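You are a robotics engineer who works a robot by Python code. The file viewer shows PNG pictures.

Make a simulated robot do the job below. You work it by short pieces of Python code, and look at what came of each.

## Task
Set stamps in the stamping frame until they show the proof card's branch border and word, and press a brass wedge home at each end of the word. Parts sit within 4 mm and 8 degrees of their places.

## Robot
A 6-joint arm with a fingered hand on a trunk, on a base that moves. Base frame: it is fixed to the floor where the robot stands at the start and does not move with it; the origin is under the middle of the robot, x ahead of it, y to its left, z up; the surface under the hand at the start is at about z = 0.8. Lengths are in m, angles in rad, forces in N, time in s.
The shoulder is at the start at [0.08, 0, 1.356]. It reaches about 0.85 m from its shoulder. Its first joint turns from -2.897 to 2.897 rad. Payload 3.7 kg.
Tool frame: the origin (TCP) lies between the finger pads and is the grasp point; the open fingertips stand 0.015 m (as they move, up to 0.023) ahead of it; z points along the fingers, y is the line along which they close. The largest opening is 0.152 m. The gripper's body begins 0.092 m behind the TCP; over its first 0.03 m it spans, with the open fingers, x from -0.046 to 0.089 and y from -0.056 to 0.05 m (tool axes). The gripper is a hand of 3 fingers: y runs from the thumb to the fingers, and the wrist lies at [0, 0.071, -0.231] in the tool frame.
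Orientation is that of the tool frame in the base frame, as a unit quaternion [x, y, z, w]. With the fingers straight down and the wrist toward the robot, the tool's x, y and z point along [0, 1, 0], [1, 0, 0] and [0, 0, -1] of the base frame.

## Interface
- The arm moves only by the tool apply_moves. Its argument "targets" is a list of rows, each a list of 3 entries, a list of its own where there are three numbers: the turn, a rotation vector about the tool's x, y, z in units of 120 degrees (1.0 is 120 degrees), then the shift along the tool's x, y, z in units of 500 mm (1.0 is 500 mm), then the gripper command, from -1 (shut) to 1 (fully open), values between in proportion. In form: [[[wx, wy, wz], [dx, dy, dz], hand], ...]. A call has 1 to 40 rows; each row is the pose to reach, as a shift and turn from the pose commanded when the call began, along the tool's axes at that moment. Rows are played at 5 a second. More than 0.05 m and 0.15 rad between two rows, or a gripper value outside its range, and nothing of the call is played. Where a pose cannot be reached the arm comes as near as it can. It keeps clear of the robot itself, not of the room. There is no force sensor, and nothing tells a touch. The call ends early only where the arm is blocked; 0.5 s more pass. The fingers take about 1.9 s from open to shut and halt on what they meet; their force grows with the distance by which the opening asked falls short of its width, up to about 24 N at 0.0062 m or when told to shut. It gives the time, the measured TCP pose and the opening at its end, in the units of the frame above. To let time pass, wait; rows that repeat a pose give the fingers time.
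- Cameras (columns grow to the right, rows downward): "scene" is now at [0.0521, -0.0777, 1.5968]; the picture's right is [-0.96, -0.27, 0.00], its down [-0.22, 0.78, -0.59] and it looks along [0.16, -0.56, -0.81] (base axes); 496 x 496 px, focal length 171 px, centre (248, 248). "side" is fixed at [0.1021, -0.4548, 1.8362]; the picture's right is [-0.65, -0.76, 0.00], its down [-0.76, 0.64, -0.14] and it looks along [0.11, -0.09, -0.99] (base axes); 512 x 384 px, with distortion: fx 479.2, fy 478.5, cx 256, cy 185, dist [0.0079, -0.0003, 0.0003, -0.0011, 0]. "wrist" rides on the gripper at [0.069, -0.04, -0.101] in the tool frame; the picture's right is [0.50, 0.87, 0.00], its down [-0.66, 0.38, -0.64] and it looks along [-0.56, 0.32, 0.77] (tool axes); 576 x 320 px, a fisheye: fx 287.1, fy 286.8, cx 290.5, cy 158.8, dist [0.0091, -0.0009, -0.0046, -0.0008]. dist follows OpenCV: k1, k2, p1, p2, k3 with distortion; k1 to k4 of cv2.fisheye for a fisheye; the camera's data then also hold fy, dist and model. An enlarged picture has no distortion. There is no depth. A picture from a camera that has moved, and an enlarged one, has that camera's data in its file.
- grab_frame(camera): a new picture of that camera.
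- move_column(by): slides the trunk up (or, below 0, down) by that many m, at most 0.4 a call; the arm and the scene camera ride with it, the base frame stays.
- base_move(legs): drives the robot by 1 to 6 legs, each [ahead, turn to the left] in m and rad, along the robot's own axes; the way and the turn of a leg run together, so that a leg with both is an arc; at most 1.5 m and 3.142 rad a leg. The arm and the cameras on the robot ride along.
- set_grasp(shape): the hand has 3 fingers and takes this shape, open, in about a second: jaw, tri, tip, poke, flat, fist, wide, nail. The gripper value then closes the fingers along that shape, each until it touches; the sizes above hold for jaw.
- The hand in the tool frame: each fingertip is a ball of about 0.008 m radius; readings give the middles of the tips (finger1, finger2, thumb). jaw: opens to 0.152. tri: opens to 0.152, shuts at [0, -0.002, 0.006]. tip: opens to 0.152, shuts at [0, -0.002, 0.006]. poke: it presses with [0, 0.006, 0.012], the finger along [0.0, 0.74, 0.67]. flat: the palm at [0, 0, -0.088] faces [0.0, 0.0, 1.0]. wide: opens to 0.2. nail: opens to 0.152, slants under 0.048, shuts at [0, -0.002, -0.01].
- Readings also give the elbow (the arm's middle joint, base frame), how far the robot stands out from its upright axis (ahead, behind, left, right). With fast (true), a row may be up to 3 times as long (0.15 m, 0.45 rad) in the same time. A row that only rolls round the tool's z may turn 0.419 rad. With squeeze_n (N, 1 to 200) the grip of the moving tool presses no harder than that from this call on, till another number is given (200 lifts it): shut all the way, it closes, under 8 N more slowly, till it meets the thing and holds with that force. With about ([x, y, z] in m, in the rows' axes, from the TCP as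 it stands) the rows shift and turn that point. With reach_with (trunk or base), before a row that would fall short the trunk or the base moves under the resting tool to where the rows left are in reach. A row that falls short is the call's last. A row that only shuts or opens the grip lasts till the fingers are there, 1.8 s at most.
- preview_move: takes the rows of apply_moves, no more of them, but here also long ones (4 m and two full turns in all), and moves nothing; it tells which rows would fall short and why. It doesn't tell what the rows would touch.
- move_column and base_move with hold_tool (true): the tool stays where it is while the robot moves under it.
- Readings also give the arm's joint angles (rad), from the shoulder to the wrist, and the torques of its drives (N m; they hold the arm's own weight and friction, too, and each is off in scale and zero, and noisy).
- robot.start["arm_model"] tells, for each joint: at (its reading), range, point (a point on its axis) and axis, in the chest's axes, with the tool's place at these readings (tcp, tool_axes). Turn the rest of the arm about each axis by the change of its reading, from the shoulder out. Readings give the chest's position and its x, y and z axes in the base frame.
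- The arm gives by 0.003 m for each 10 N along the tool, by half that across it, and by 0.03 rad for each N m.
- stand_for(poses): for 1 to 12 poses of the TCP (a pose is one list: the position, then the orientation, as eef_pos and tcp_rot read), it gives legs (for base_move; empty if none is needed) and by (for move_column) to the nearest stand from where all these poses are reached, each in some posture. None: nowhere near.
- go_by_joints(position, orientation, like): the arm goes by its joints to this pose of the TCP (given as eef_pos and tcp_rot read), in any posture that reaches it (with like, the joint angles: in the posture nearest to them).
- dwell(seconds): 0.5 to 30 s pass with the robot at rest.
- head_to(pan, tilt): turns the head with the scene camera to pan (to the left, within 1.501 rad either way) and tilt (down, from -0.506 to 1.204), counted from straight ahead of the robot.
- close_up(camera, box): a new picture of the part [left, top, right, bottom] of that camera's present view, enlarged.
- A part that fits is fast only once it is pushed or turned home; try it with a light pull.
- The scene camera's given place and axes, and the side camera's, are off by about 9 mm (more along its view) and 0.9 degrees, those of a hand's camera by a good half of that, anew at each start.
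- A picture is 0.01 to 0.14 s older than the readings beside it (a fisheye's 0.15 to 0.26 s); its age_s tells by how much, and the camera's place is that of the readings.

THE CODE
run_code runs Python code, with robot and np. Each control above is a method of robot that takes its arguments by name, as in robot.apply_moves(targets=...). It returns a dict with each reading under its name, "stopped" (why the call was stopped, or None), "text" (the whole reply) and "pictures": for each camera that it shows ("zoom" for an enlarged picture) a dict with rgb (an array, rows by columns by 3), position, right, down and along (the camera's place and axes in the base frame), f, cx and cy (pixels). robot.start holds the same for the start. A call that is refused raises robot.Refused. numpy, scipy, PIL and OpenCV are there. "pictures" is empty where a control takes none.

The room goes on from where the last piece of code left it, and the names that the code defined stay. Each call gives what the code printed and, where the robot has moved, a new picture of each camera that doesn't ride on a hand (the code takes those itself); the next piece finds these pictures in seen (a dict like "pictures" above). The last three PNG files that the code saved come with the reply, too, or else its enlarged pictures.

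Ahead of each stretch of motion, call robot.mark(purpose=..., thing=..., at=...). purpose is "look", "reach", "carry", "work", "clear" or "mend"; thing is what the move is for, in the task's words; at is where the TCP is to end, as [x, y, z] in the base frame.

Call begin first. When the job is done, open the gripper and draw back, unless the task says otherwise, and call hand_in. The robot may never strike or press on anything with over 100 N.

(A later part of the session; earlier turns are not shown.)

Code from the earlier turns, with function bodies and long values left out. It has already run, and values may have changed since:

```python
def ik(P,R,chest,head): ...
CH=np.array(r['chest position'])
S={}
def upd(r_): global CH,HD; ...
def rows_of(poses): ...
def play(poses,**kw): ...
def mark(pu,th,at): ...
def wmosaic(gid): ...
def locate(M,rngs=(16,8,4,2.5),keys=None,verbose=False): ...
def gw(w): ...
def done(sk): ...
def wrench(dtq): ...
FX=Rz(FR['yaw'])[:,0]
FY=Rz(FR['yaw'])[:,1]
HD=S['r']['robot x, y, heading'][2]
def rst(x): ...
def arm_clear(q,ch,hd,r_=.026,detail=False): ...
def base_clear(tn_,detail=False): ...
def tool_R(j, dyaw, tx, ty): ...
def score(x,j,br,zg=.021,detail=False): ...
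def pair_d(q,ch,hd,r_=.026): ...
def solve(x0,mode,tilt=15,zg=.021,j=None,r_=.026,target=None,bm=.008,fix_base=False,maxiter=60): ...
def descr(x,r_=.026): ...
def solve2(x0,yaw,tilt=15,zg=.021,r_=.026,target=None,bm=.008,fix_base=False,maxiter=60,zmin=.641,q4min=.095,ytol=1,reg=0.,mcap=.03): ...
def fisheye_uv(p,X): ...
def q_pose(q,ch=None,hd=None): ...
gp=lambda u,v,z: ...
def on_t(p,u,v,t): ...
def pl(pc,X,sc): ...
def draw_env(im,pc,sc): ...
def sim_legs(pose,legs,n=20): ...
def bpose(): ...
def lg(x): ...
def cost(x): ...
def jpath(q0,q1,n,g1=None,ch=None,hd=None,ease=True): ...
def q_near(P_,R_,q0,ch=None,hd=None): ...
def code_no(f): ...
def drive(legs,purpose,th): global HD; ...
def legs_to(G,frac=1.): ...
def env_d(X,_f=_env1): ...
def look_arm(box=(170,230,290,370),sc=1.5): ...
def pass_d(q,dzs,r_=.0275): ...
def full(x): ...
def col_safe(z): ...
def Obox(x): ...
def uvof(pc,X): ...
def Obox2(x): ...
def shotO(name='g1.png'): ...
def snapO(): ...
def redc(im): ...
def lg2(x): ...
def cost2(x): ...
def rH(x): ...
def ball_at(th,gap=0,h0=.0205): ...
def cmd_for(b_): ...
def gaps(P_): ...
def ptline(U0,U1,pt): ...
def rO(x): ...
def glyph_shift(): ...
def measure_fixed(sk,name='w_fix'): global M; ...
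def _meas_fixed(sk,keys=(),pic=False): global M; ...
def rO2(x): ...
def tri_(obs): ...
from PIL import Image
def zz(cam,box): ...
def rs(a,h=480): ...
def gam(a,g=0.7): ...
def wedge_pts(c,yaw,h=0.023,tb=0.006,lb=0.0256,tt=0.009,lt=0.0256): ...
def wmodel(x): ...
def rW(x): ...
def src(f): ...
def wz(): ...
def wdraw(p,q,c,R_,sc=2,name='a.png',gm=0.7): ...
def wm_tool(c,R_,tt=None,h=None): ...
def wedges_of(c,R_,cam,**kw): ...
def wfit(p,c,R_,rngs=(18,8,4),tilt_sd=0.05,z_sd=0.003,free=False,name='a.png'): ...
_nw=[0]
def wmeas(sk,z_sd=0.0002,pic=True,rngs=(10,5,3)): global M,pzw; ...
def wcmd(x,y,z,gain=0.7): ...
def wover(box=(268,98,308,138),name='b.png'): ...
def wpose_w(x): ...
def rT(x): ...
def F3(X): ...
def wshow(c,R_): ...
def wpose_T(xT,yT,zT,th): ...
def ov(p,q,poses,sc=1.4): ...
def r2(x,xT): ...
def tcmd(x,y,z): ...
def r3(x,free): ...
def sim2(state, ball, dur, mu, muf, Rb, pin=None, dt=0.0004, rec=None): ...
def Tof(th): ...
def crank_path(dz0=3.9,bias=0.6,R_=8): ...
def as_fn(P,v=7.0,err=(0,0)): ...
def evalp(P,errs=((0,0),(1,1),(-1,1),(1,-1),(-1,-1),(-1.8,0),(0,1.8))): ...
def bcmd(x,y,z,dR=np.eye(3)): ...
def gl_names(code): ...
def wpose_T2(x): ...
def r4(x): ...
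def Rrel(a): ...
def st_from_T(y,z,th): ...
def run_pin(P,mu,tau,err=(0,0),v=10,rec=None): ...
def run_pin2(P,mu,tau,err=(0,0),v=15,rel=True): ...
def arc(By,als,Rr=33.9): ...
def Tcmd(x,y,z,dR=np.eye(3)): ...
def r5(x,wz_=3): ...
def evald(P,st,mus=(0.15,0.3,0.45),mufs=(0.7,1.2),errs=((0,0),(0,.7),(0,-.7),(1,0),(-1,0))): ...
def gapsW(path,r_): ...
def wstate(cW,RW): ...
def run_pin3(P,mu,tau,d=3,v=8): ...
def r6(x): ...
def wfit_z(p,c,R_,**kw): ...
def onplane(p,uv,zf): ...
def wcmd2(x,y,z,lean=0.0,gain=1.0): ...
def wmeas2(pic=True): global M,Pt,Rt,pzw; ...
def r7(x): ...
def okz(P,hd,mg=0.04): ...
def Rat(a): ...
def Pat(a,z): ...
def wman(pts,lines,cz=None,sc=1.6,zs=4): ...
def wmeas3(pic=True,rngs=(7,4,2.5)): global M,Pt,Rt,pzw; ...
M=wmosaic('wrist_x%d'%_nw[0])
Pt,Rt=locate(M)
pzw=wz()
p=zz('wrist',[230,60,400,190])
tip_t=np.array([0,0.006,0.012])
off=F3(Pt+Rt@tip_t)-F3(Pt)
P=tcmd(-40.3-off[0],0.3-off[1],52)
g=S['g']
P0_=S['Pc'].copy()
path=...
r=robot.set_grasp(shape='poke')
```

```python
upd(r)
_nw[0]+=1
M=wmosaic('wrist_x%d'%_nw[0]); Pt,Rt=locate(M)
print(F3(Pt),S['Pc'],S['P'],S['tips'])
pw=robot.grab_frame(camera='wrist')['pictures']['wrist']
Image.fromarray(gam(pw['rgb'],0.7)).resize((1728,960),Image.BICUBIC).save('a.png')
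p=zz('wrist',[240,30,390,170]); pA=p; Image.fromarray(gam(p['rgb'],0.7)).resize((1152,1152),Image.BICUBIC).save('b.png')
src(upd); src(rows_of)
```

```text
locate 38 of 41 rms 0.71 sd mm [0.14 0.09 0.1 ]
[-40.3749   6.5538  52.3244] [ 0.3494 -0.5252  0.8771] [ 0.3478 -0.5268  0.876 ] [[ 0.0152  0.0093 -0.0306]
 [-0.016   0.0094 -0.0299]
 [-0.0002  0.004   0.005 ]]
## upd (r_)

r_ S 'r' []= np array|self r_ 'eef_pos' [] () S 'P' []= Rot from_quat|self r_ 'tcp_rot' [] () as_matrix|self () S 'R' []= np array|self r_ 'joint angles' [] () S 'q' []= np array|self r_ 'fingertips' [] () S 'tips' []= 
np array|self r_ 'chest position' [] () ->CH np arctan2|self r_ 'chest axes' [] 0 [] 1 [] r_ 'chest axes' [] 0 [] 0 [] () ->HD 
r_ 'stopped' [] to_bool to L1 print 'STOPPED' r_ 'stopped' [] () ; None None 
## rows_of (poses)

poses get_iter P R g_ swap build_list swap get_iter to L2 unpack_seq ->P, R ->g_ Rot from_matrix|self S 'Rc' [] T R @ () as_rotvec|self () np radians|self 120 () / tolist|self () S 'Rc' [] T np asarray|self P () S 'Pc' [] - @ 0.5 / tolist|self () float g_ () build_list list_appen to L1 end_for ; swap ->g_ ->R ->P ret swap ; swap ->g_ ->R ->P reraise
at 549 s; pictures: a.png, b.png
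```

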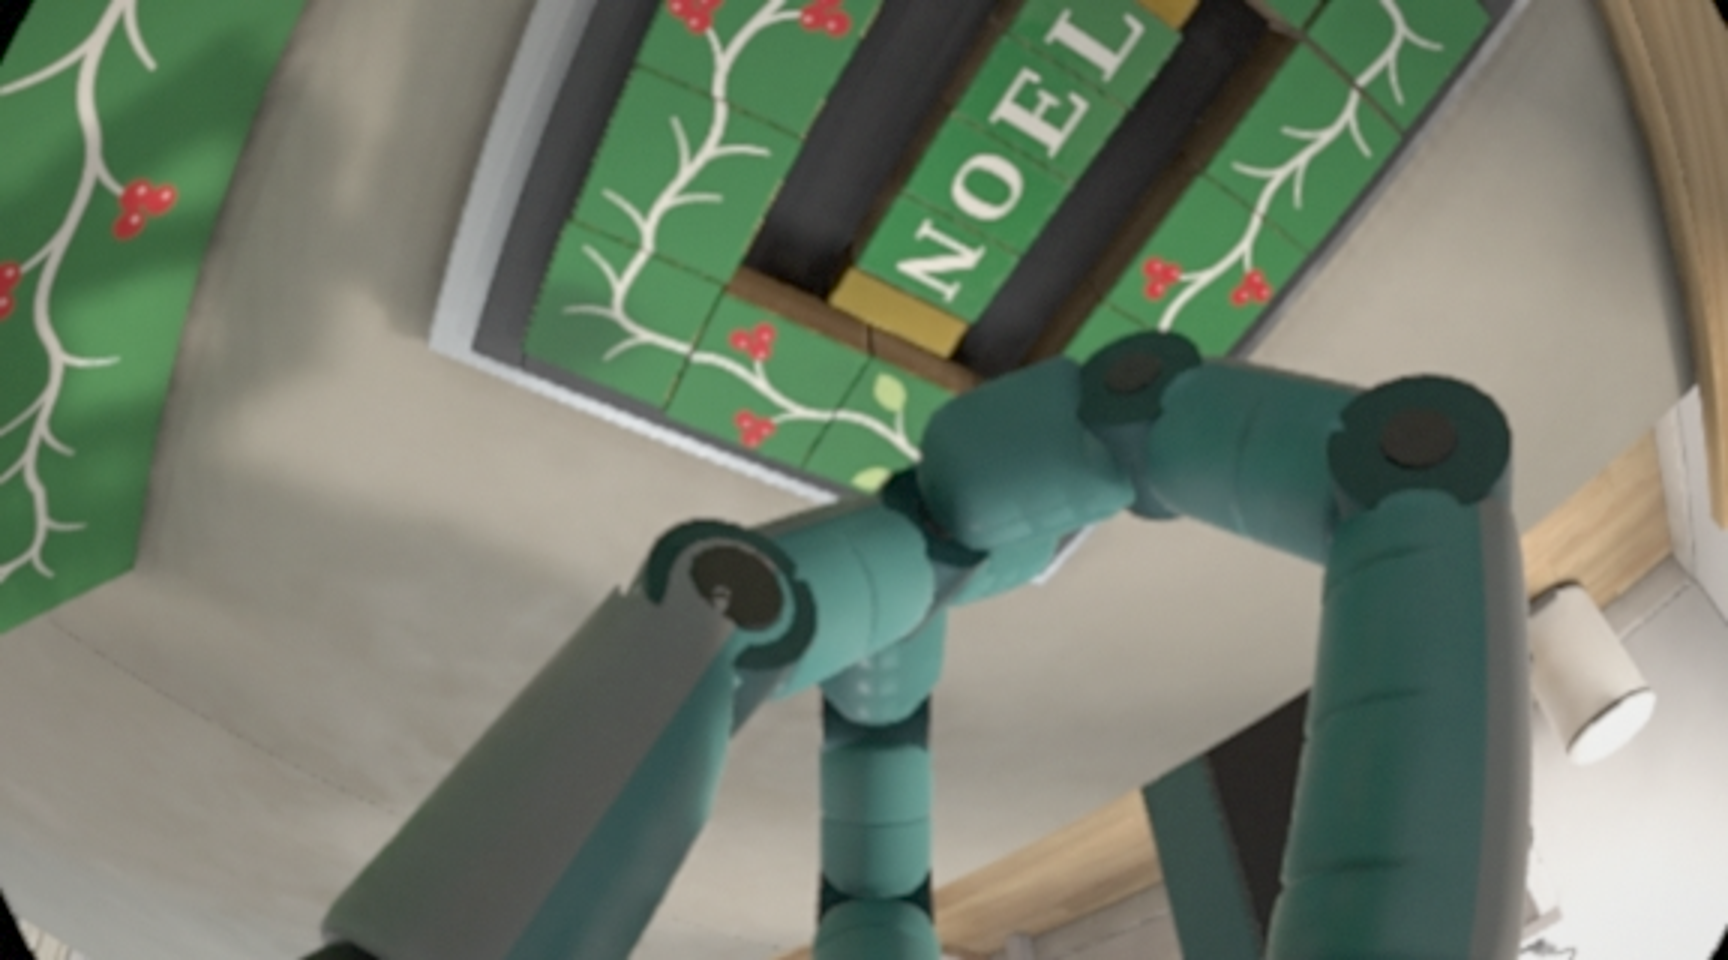

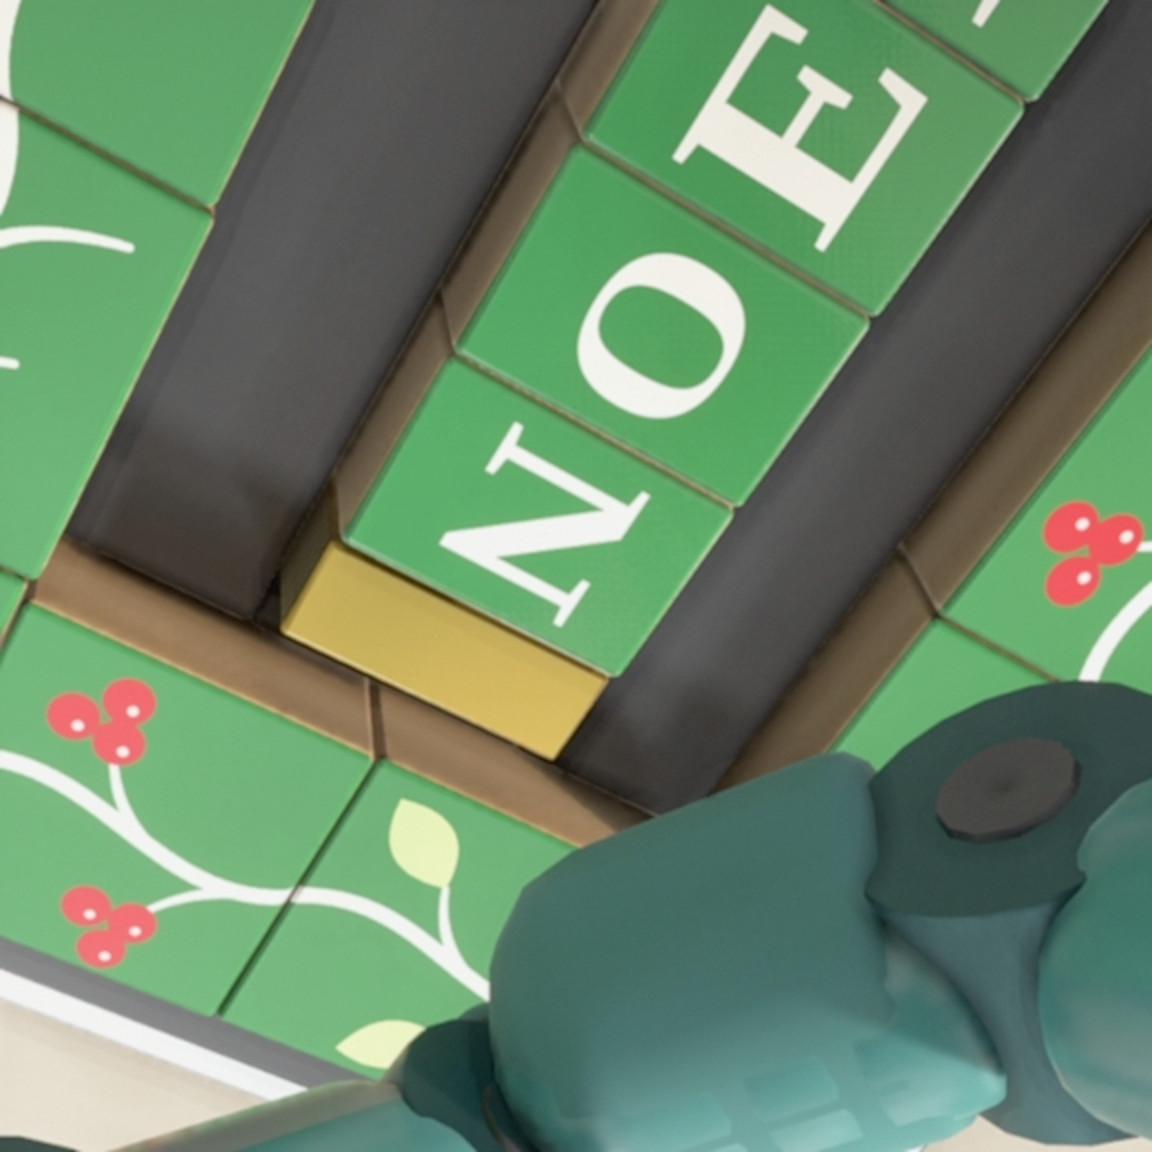

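```python
S['g']=1.0
for uv in [(335,541),(284,632),(553,758),(606,680)]:
    try: print(onplane(pA,np.array(uv)/2,10.7))
    except Exception as e: print(e); break
tq0=np.array(S['r']['joint torques'])
off=F3(Pt+Rt@np.array([0,0.005,0.013]))-F3(Pt); print(off)
tx,ty=-40.3-off[0],0.3-off[1]
P=tcmd(tx,ty,17.0)
mark('work','left brass wedge',P)
path=[(tcmd(tx,ty,z),S['Rc'],1.0) for z in (46,38,31,27,24.5,22,19.5,17,17,17)]
play(path)
_nw[0]+=1
M=wmosaic('wrist_x%d'%_nw[0]); Pt,Rt=locate(M)
print(F3(Pt),S['Pc'],S['P'],S['tips'],np.array(S['r']['joint torques'])-tq0)
pzw=wz(); Image.fromarray(gam(pzw['rgb'],0.7)).resize((1152,1152),Image.BICUBIC).save('a.png')
src(wrench)
```

```text
[-33.2058  13.3166  10.7   ]
[-41.9463  13.1622  10.7   ]
[-41.8061 -12.2234  10.7   ]
[-33.5243 -12.0692  10.7   ]
[  0.3344  -5.5489 -12.771 ]
t 551.3 P [ 0.348  -0.5272  0.8468] err mm [-0.9 -2.7  5. ] rot err deg [-0.6  -0.52  0.04] q [-0.229  0.419  0.     1.857  0.23  -1.639  2.803] zs 1.2324 w 0.0003 tip r [19.9 19.4  1.7] z [-33.6 -33.8   5.3]
locate 33 of 35 rms 0.67 sd mm [0.08 0.05 0.08]
[-40.7779   8.0697  22.0712] [ 0.3489 -0.5245  0.8418] [ 0.348  -0.5272  0.8468] [[ 0.0173  0.0098 -0.0336]
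 [-0.0166  0.01   -0.0338]
 [ 0.0004  0.0017  0.0053]] [ 0.89 -6.28 -0.3  -3.42 -0.49 -1.59 -0.04]
## wrench (dtq)

fk S 'q' [] True () unpack_seq ->p, R ->pts, axs np array|self zip axs, pts () get_iter a x swap build_list swap get_iter to L2 unpack_seq ->a, x np cross|self a, p x - () list_appen to L1 end_for ; swap ->x ->a () ->J np linalg lstsq|self J np delete|self dtq 2 () None ('rcond',) call_kw 0 [] ->F tn Rz HD () F @ () ret swap ; swap ->x ->a reraise
at 551 s; pictures: scene, side, a.png
```

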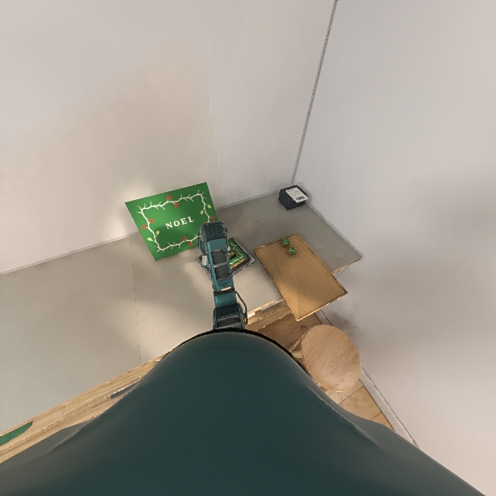

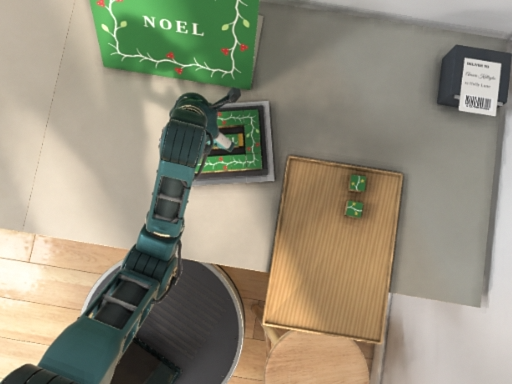

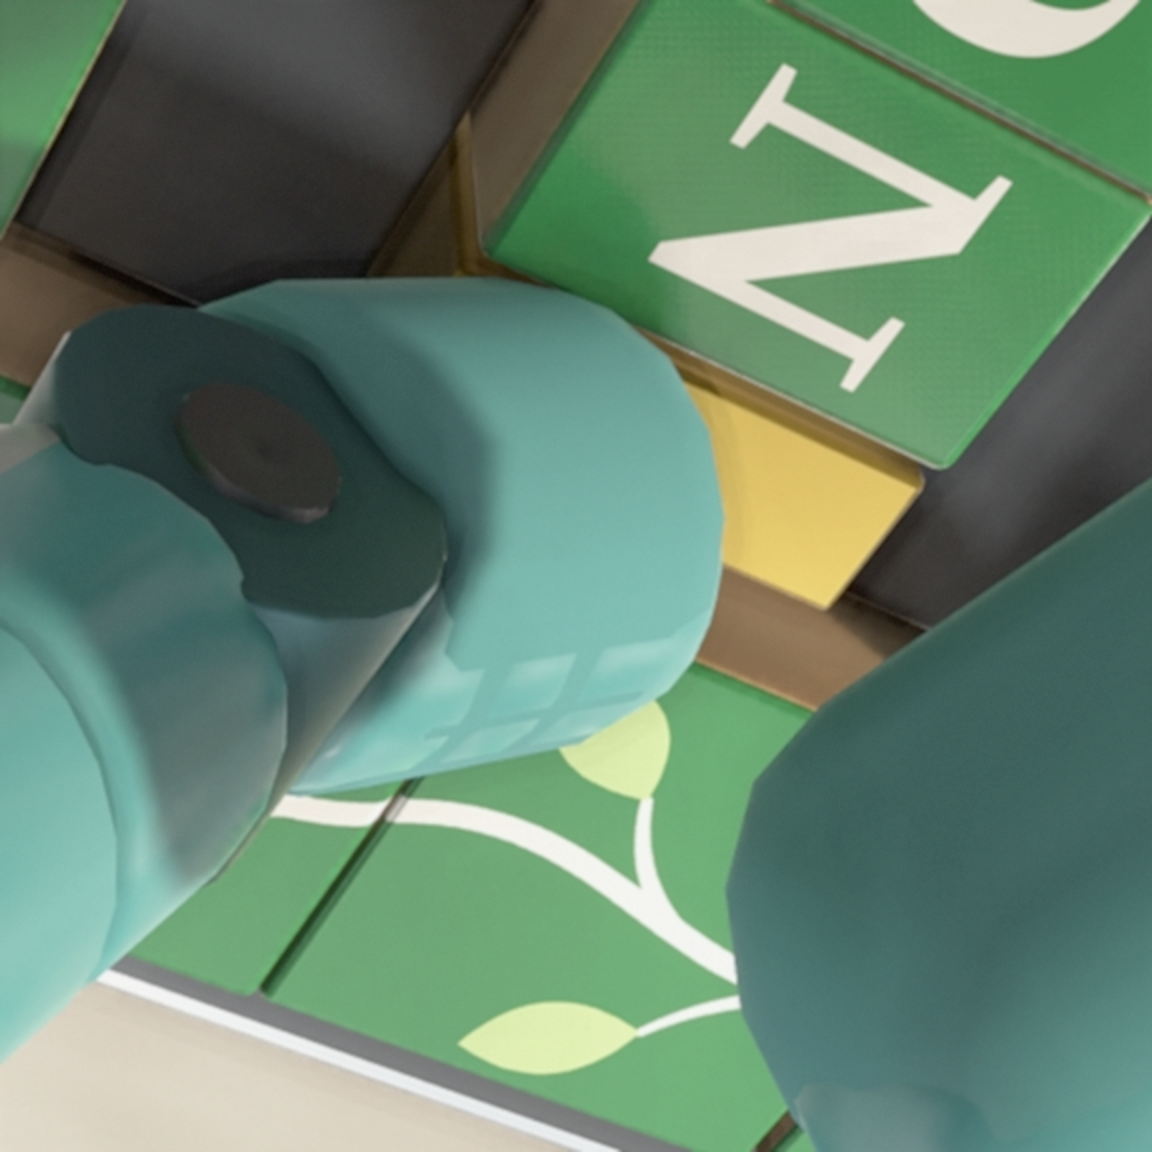

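```python
for z in (10.7,10,9.3,8.7,8):
    print(z,[np.round(onplane(pzw,np.array(uv)/2,z),1) for uv in [(826,607),(922,482)]])
print('N corners',[np.round(onplane(pzw,np.array(uv)/2,11.3),1) for uv in [(943,468),(484,250),(1150,200)]])
print(wrench(np.array(S['r']['joint torques'])-tq0))
p=zz('wrist',[296,108,326,138]); pB=p; Image.fromarray(gam(p['rgb'],0.7)).resize((1152,1152),Image.BICUBIC).save('b.png')
```

```text
10.7 [array([-42.4, -12.2,  10.7]), array([-33.9, -12.1,  10.7])]
10 [array([-42.9, -12.6,  10. ]), array([-34.3, -12.4,  10. ])]
9.3 [array([-43.3, -13. ,   9.3]), array([-34.7, -12.8,   9.3])]
8.7 [array([-43.6, -13.3,   8.7]), array([-35. , -13.2,   8.7])]
8 [array([-44. , -13.7,   8. ]), array([-35.3, -13.6,   8. ])]
N corners [array([-32.5, -12.1,  11.3]), array([-32.3,  13.1,  11.3]), array([-16.2, -11.9,  11.3])]
[ -1.2549  -3.9719 -10.7846]
at 551 s; pictures: b.png
```

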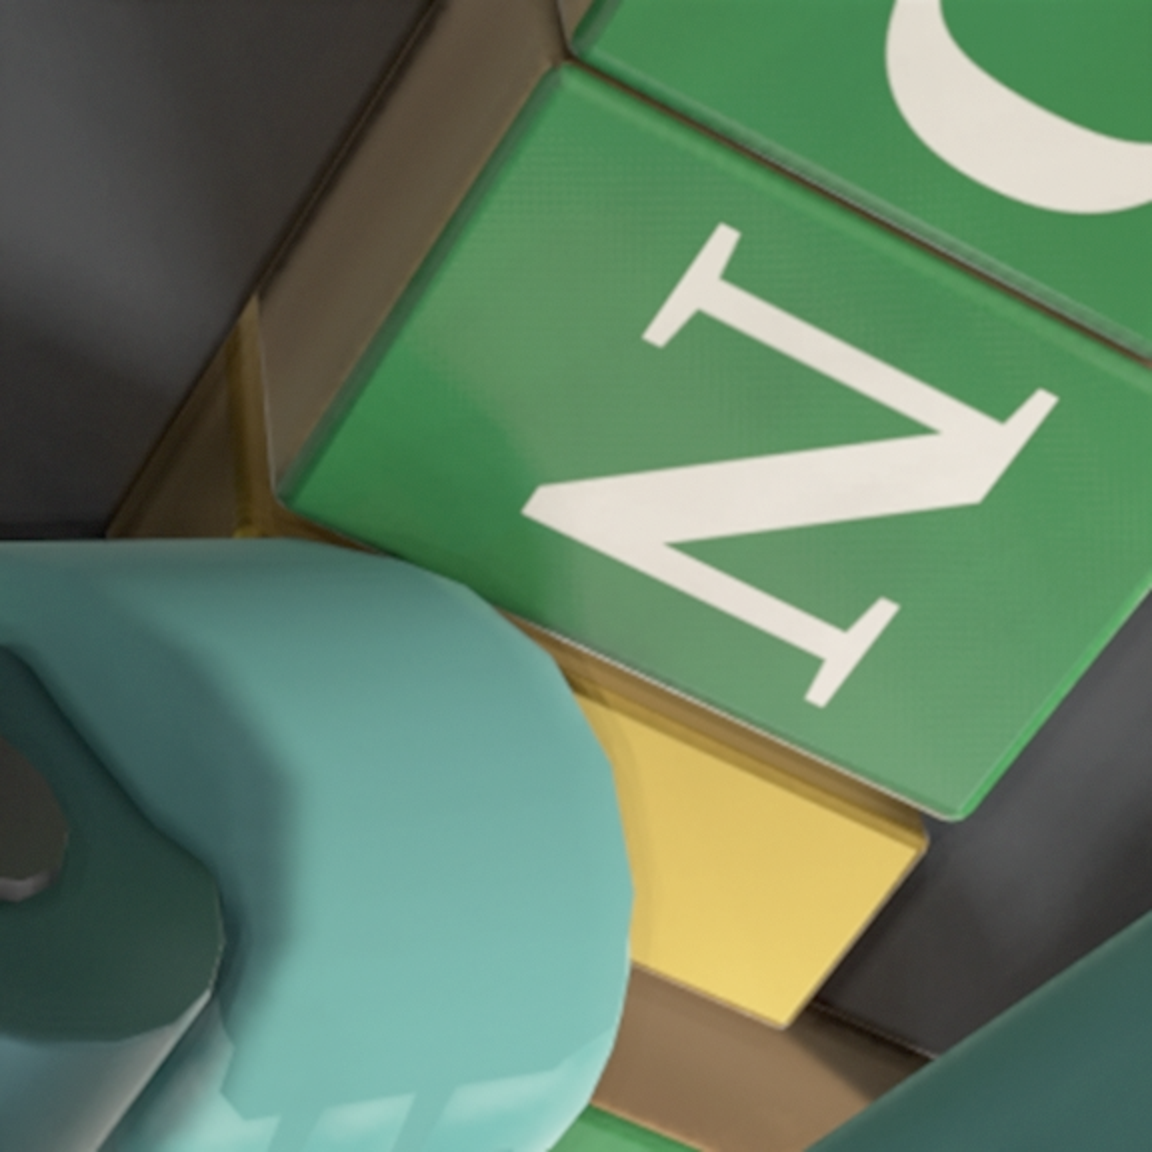

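```python
P0_=S['Pc'].copy(); P=P0_+np.array([0,0,-0.005])
mark('work','left brass wedge',P)
play([(P0_+np.array([0,0,-0.002]),S['Rc'],1.0),(P0_+np.array([0,0,-0.004]),S['Rc'],1.0),(P,S['Rc'],1.0),(P,S['Rc'],1.0),(P,S['Rc'],1.0)])
_nw[0]+=1
M=wmosaic('wrist_x%d'%_nw[0]); Pt,Rt=locate(M)
print(F3(Pt),S['Pc'],S['P'],S['tips'],np.array(S['r']['joint torques'])-tq0)
print(wrench(np.array(S['r']['joint torques'])-tq0))
pzw=wz(); Image.fromarray(gam(pzw['rgb'],0.7)).resize((1152,1152),Image.BICUBIC).save('a.png')
p=zz('wrist',[296,108,326,138]); pC=p; Image.fromarray(gam(p['rgb'],0.7)).resize((1152,1152),Image.BICUBIC).save('b.png')
```

```text
t 552.8 P [ 0.3482 -0.5273  0.8469] err mm [-0.7 -2.8 10.1] rot err deg [-0.6  -0.27  0.04] q [-0.232  0.424  0.     1.848  0.227 -1.637  2.803] zs 1.2314 w 0.0003 tip r [19.9 19.4  1.7] z [-33.6 -33.8   5.3]
locate 32 of 34 rms 0.67 sd mm [0.08 0.05 0.08]
[-40.8052   8.3069  21.7923] [ 0.3489 -0.5245  0.8368] [ 0.3482 -0.5273  0.8469] [[ 0.0173  0.0098 -0.0336]
 [-0.0166  0.01   -0.0338]
 [ 0.0004  0.0017  0.0053]] [ 0.28 -9.15  0.37 -5.34 -0.32 -1.85  0.08]
[ -0.0827  -3.0331 -17.6506]
at 553 s; pictures: scene, side, a.png, b.png
```

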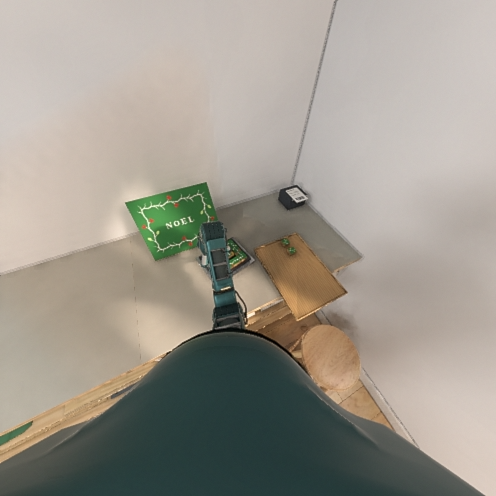

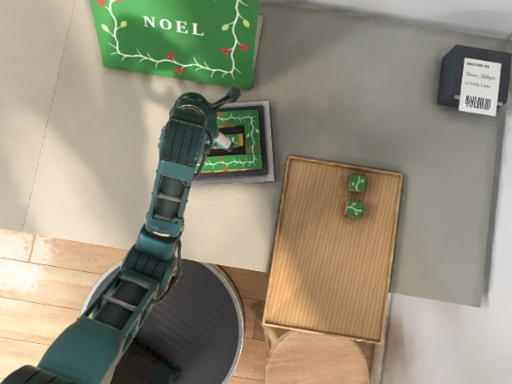

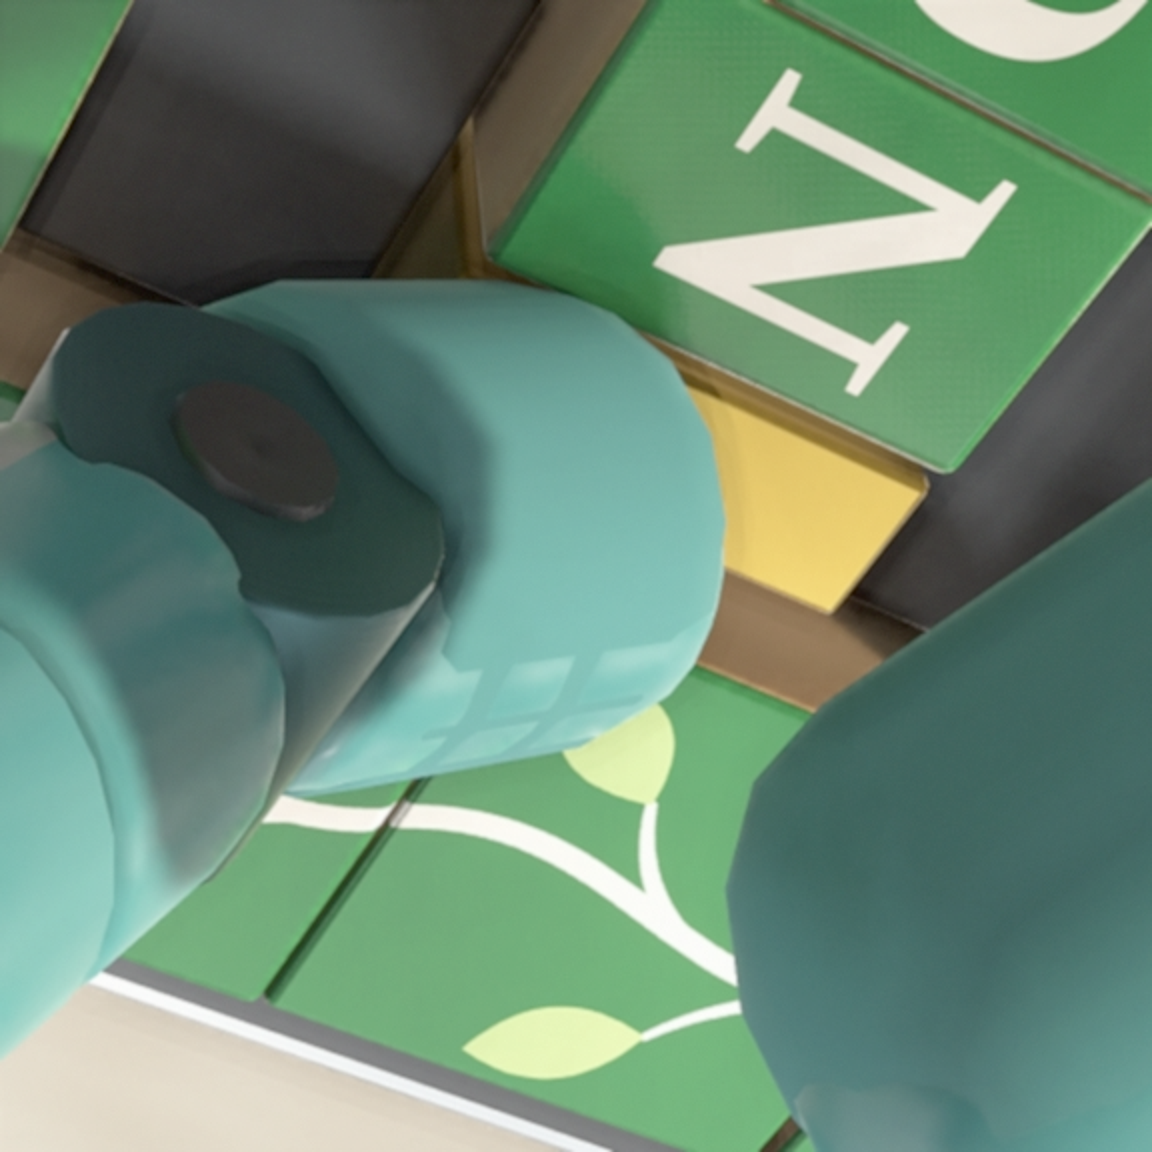

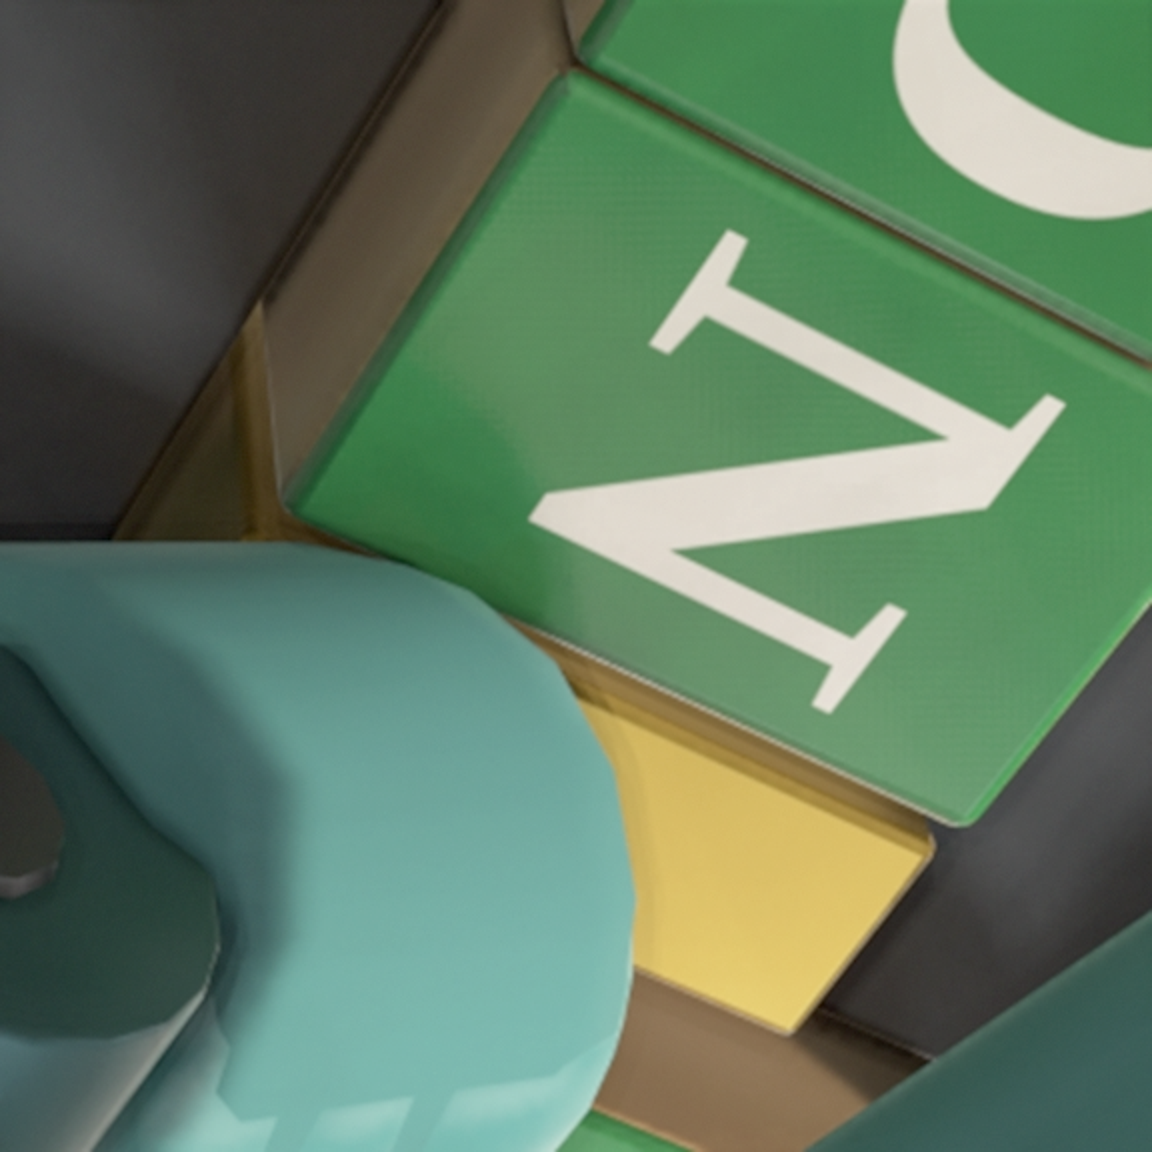

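```python
Pl=S['Pc'].copy()   # commanded z is 10 mm below the true one
Pup=np.array([0.3494,-0.5252,0.8771])
P1=Pl+np.array([0,0,0.008]); P2=Pl+np.array([0,0,0.018]); P3=Pup+np.array([0,0,-0.010])+FX*0.003; P4=Pup+np.array([0,0,-0.004])+FX*0.012
mark('reach','right brass wedge',P4+FX*0.068)
play([(p_,S['Rc'],1.0) for p_ in (P1,P2,P3,P4,P4)])
_nw[0]+=1
M=wmosaic('wrist_x%d'%_nw[0]); Pt,Rt=locate(M)
print(F3(Pt),S['Pc'],S['P'],S['tips'])
pD=zz('wrist',[240,30,390,170]); Image.fromarray(gam(pD['rgb'],0.7)).resize((1152,1152),Image.BICUBIC).save('a.png')
pE=zz('wrist',[285,85,335,135]); Image.fromarray(gam(pE['rgb'],0.7)).resize((1152,1152),Image.BICUBIC).save('b.png')
```

```text
t 554.2 P [ 0.3403 -0.5357  0.8729] err mm [-1.9 -0.9 -0.2] rot err deg [0.12 0.09 0.02] q [-0.204  0.482  0.     1.869  0.244 -1.731  2.805] zs 1.2333 w 0.0003 tip r [19.9 19.4  1. ] z [-33.6 -33.8   6.5]
locate 43 of 47 rms 0.75 sd mm [0.13 0.1  0.09]
[-28.9522   6.6395  48.3492] [ 0.3422 -0.5348  0.8731] [ 0.3403 -0.5357  0.8729] [[ 0.0173  0.0098 -0.0336]
 [-0.0166  0.01   -0.0338]
 [ 0.0001 -0.001   0.0065]]
at 554 s; pictures: scene, side, a.png, b.png
```

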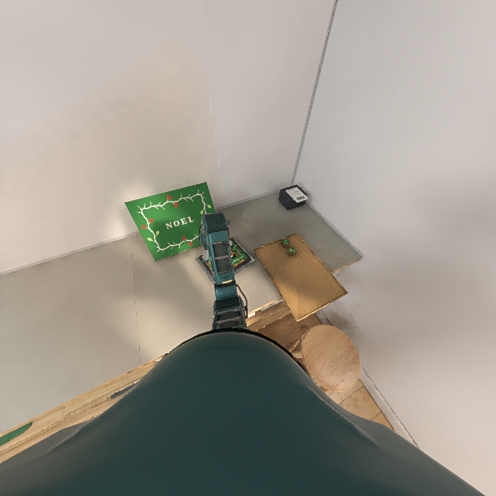

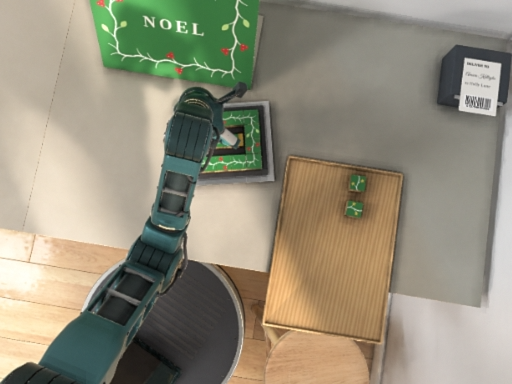

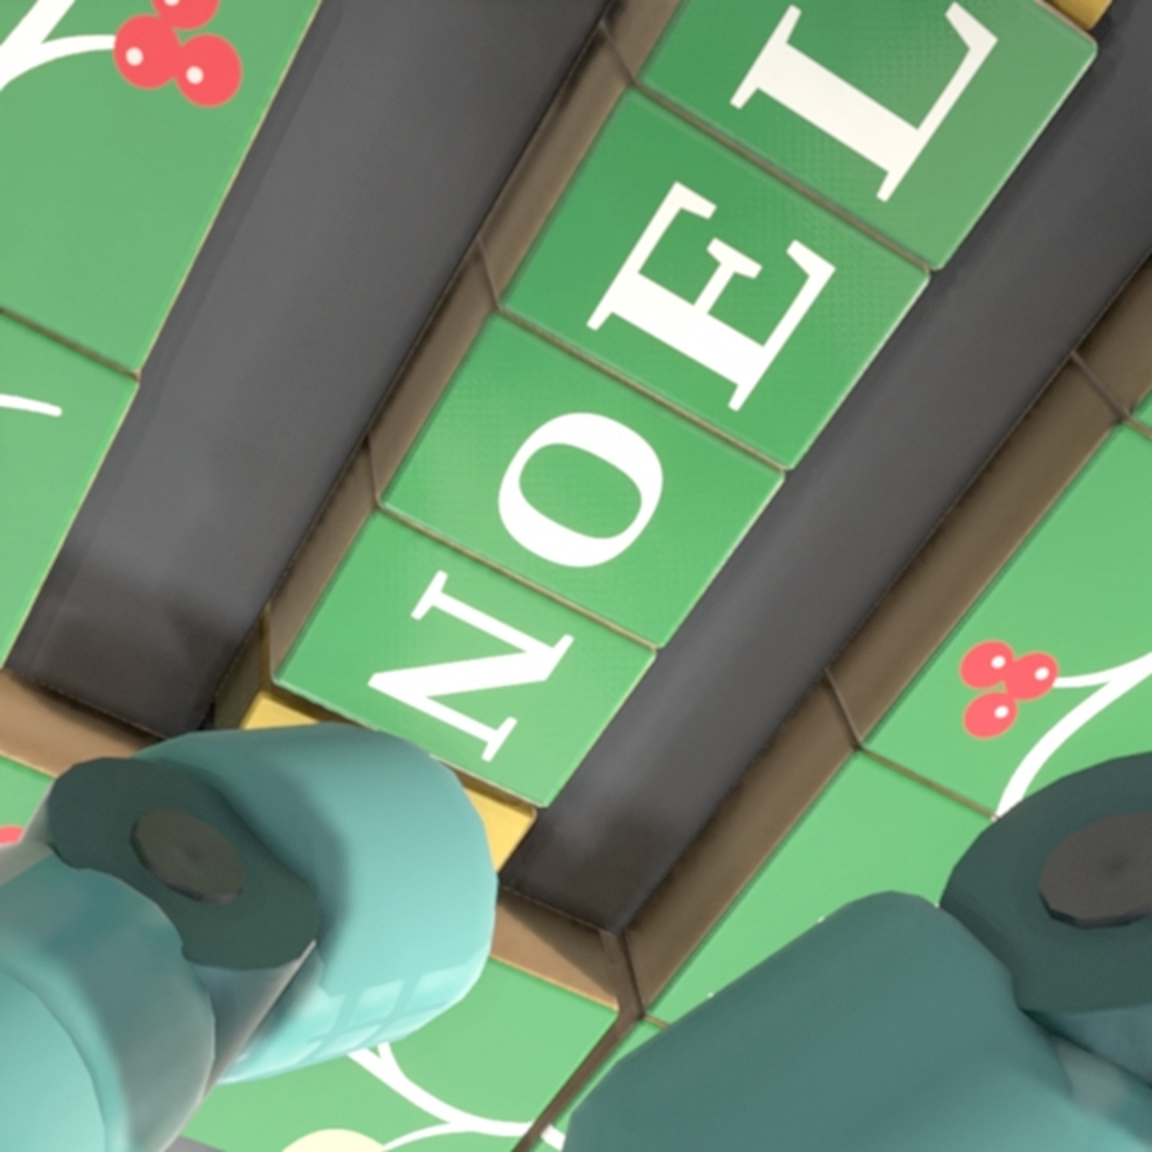

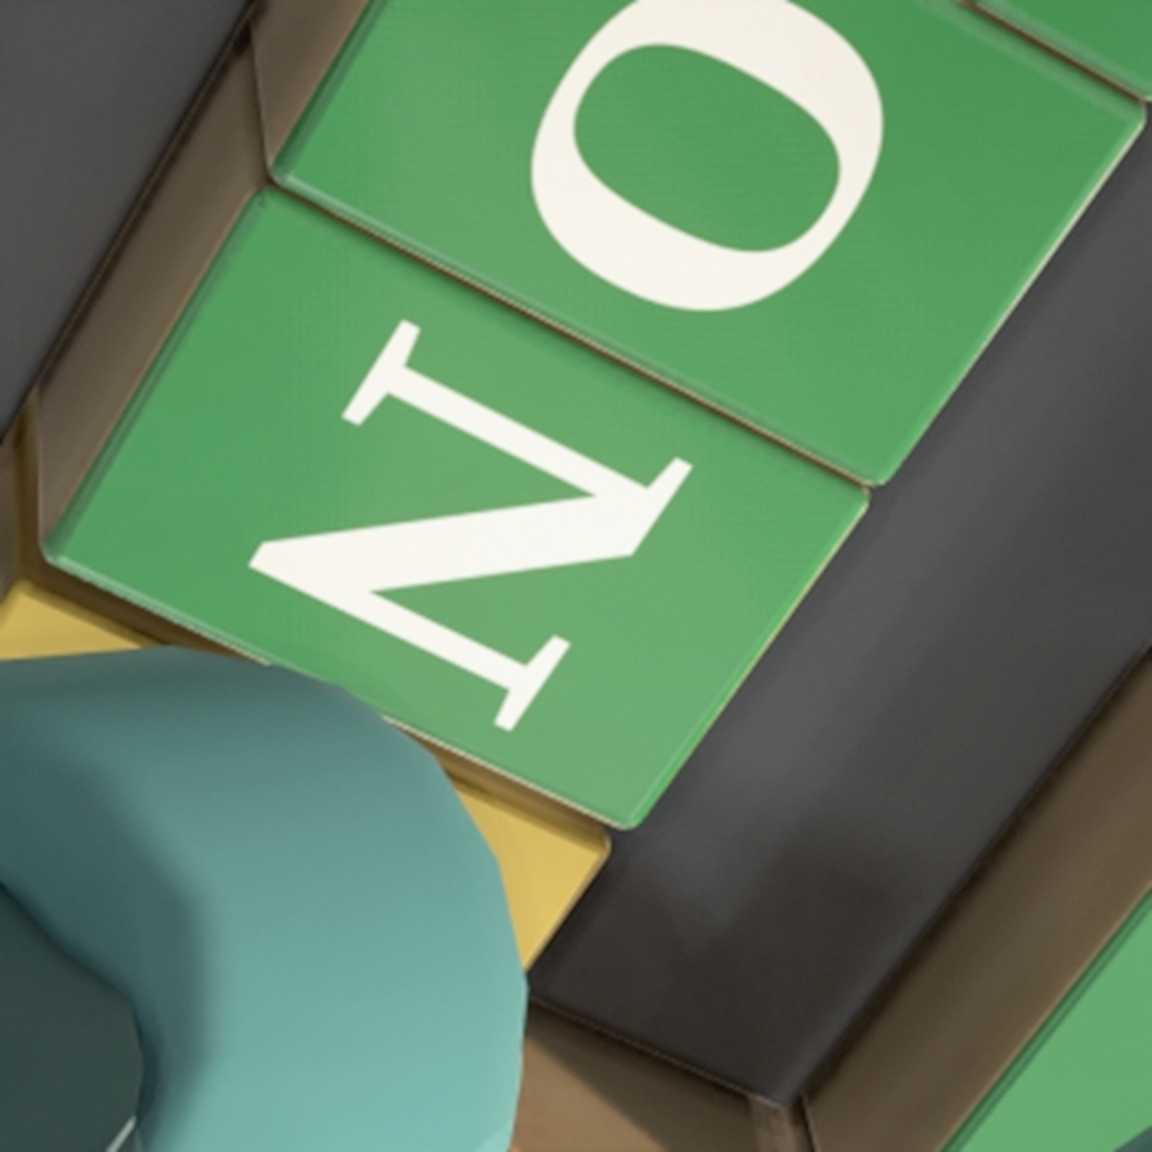

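```python
print('wedge L inner corners',[np.round(onplane(pE,np.array(uv)/2,10.7),1) for uv in [(22,582),(610,845)]])
print('N',[np.round(onplane(pE,np.array(uv)/2,11.3),1) for uv in [(42,552),(632,830),(872,490),(265,187)]])
print('L',[np.round(onplane(pD,np.array(uv)/2,11.3),1) for uv in [(637,82),(936,271),(1100,42)]])
pF=zz('wrist',[310,0,400,70]); Image.fromarray(gam(pF['rgb'],0.7)).resize((1152,1152),Image.BICUBIC).save('a.png')
print(pF['rgb'].shape)
```

```text
wedge L inner corners [array([-34.1,  13.1,  10.7]), array([-33.8, -12.2,  10.7])]
N [array([-32.3,  13.2,  11.3]), array([-32.6, -12.3,  11.3]), array([-16.1, -12.3,  11.3]), array([-16.3,  13. ,  11.3])]
L [array([17.5, 12.4, 11.3]), array([ 17.3, -12.8,  11.3]), array([ 34. , -12.8,  11.3])]
(576, 576, 3)
at 554 s; pictures: a.png
```

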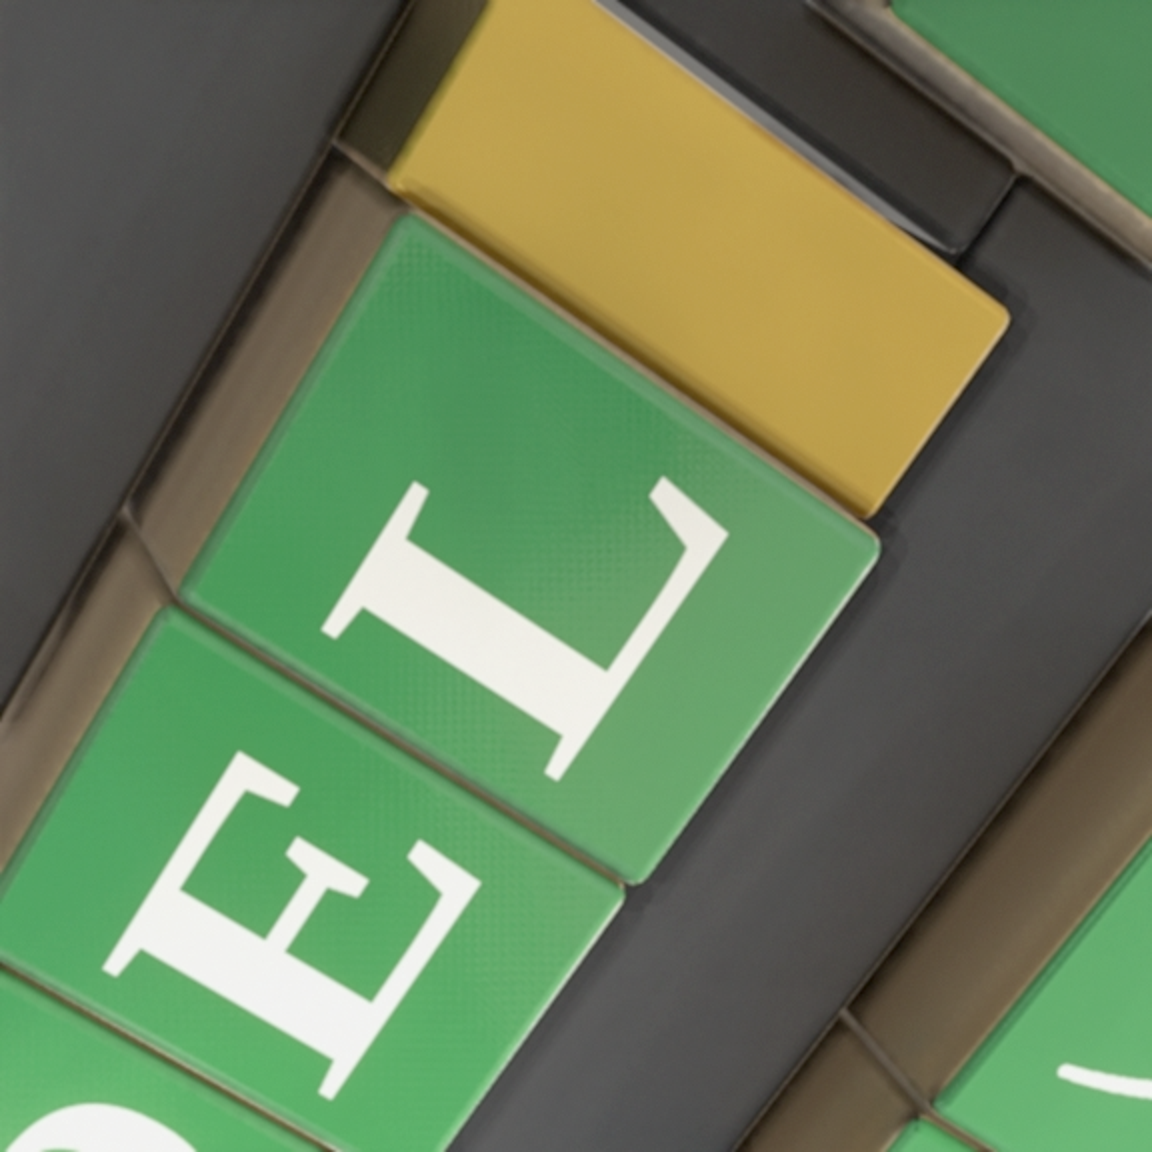

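```python
print([np.round(onplane(pF,np.array(uv)/2,10.7),1) for uv in [(392,185),(872,517),(1012,317)]])
off=F3(Pt+Rt@np.array([0,0.001,0.013]))-F3(Pt); print(off)
tx,ty=40.2-off[0],0.5-off[1]
Pe=tcmd(tx,ty,33); P0_=S['Pc'].copy()
mark('reach','right brass wedge',Pe)
path=[]
for s,zs in [(0.15,0.0),(0.42,0.05),(0.7,0.25),(0.9,0.6),(1,0.9),(1,1),(1,1)]:
    p_=P0_+(Pe-P0_)*np.array([s,s,zs]); path.append((p_,S['Rc'],1.0))
print(ik(Pe,S['Rc'],CH,HD))
play(path)
_nw[0]+=1
M=wmosaic('wrist_x%d'%_nw[0]); Pt,Rt=locate(M)
print(F3(Pt),F3(Pt+Rt@np.array([0,0.001,0.013])),S['Pc'],S['P'],S['tips'])
pzw=wz(); Image.fromarray(gam(pzw['rgb'],0.7)).resize((1152,1152),Image.BICUBIC).save('a.png')
```

```text
[array([34.1, 13.4, 10.7]), array([ 34.3, -12. ,  10.7]), array([ 42.8, -11.9,  10.7])]
[  0.3915  -1.6303 -12.9301]
[(array([-0.0609,  0.5268,  0.    ,  1.714 ,  0.3225, -1.6511,  2.6694]), np.float64(0.33257972985649076), array([ 0.1794, -0.3295,  0.9559]), np.float64(0.45185723118701726))]
t 555.7 P [ 0.2958 -0.5882  0.8573] err mm [-1.8 -0.9 -0.5] rot err deg [ 0.17 -0.01  0.18] q [-0.052  0.532  0.     1.709  0.328 -1.656  2.663] zs 1.2333 w 0.0003 tip r [19.9 19.4  0.7] z [-33.6 -33.8   5.3]
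locate 37 of 40 rms 0.77 sd mm [0.08 0.08 0.07]
[40.2342  0.8308 35.1406] [40.6043 -0.7173 22.1997] [ 0.2976 -0.5873  0.8578] [ 0.2958 -0.5882  0.8573] [[ 0.0173  0.0098 -0.0336]
 [-0.0166  0.01   -0.0338]
 [-0.0006  0.0004  0.0053]]
at 556 s; pictures: scene, side, a.png
```

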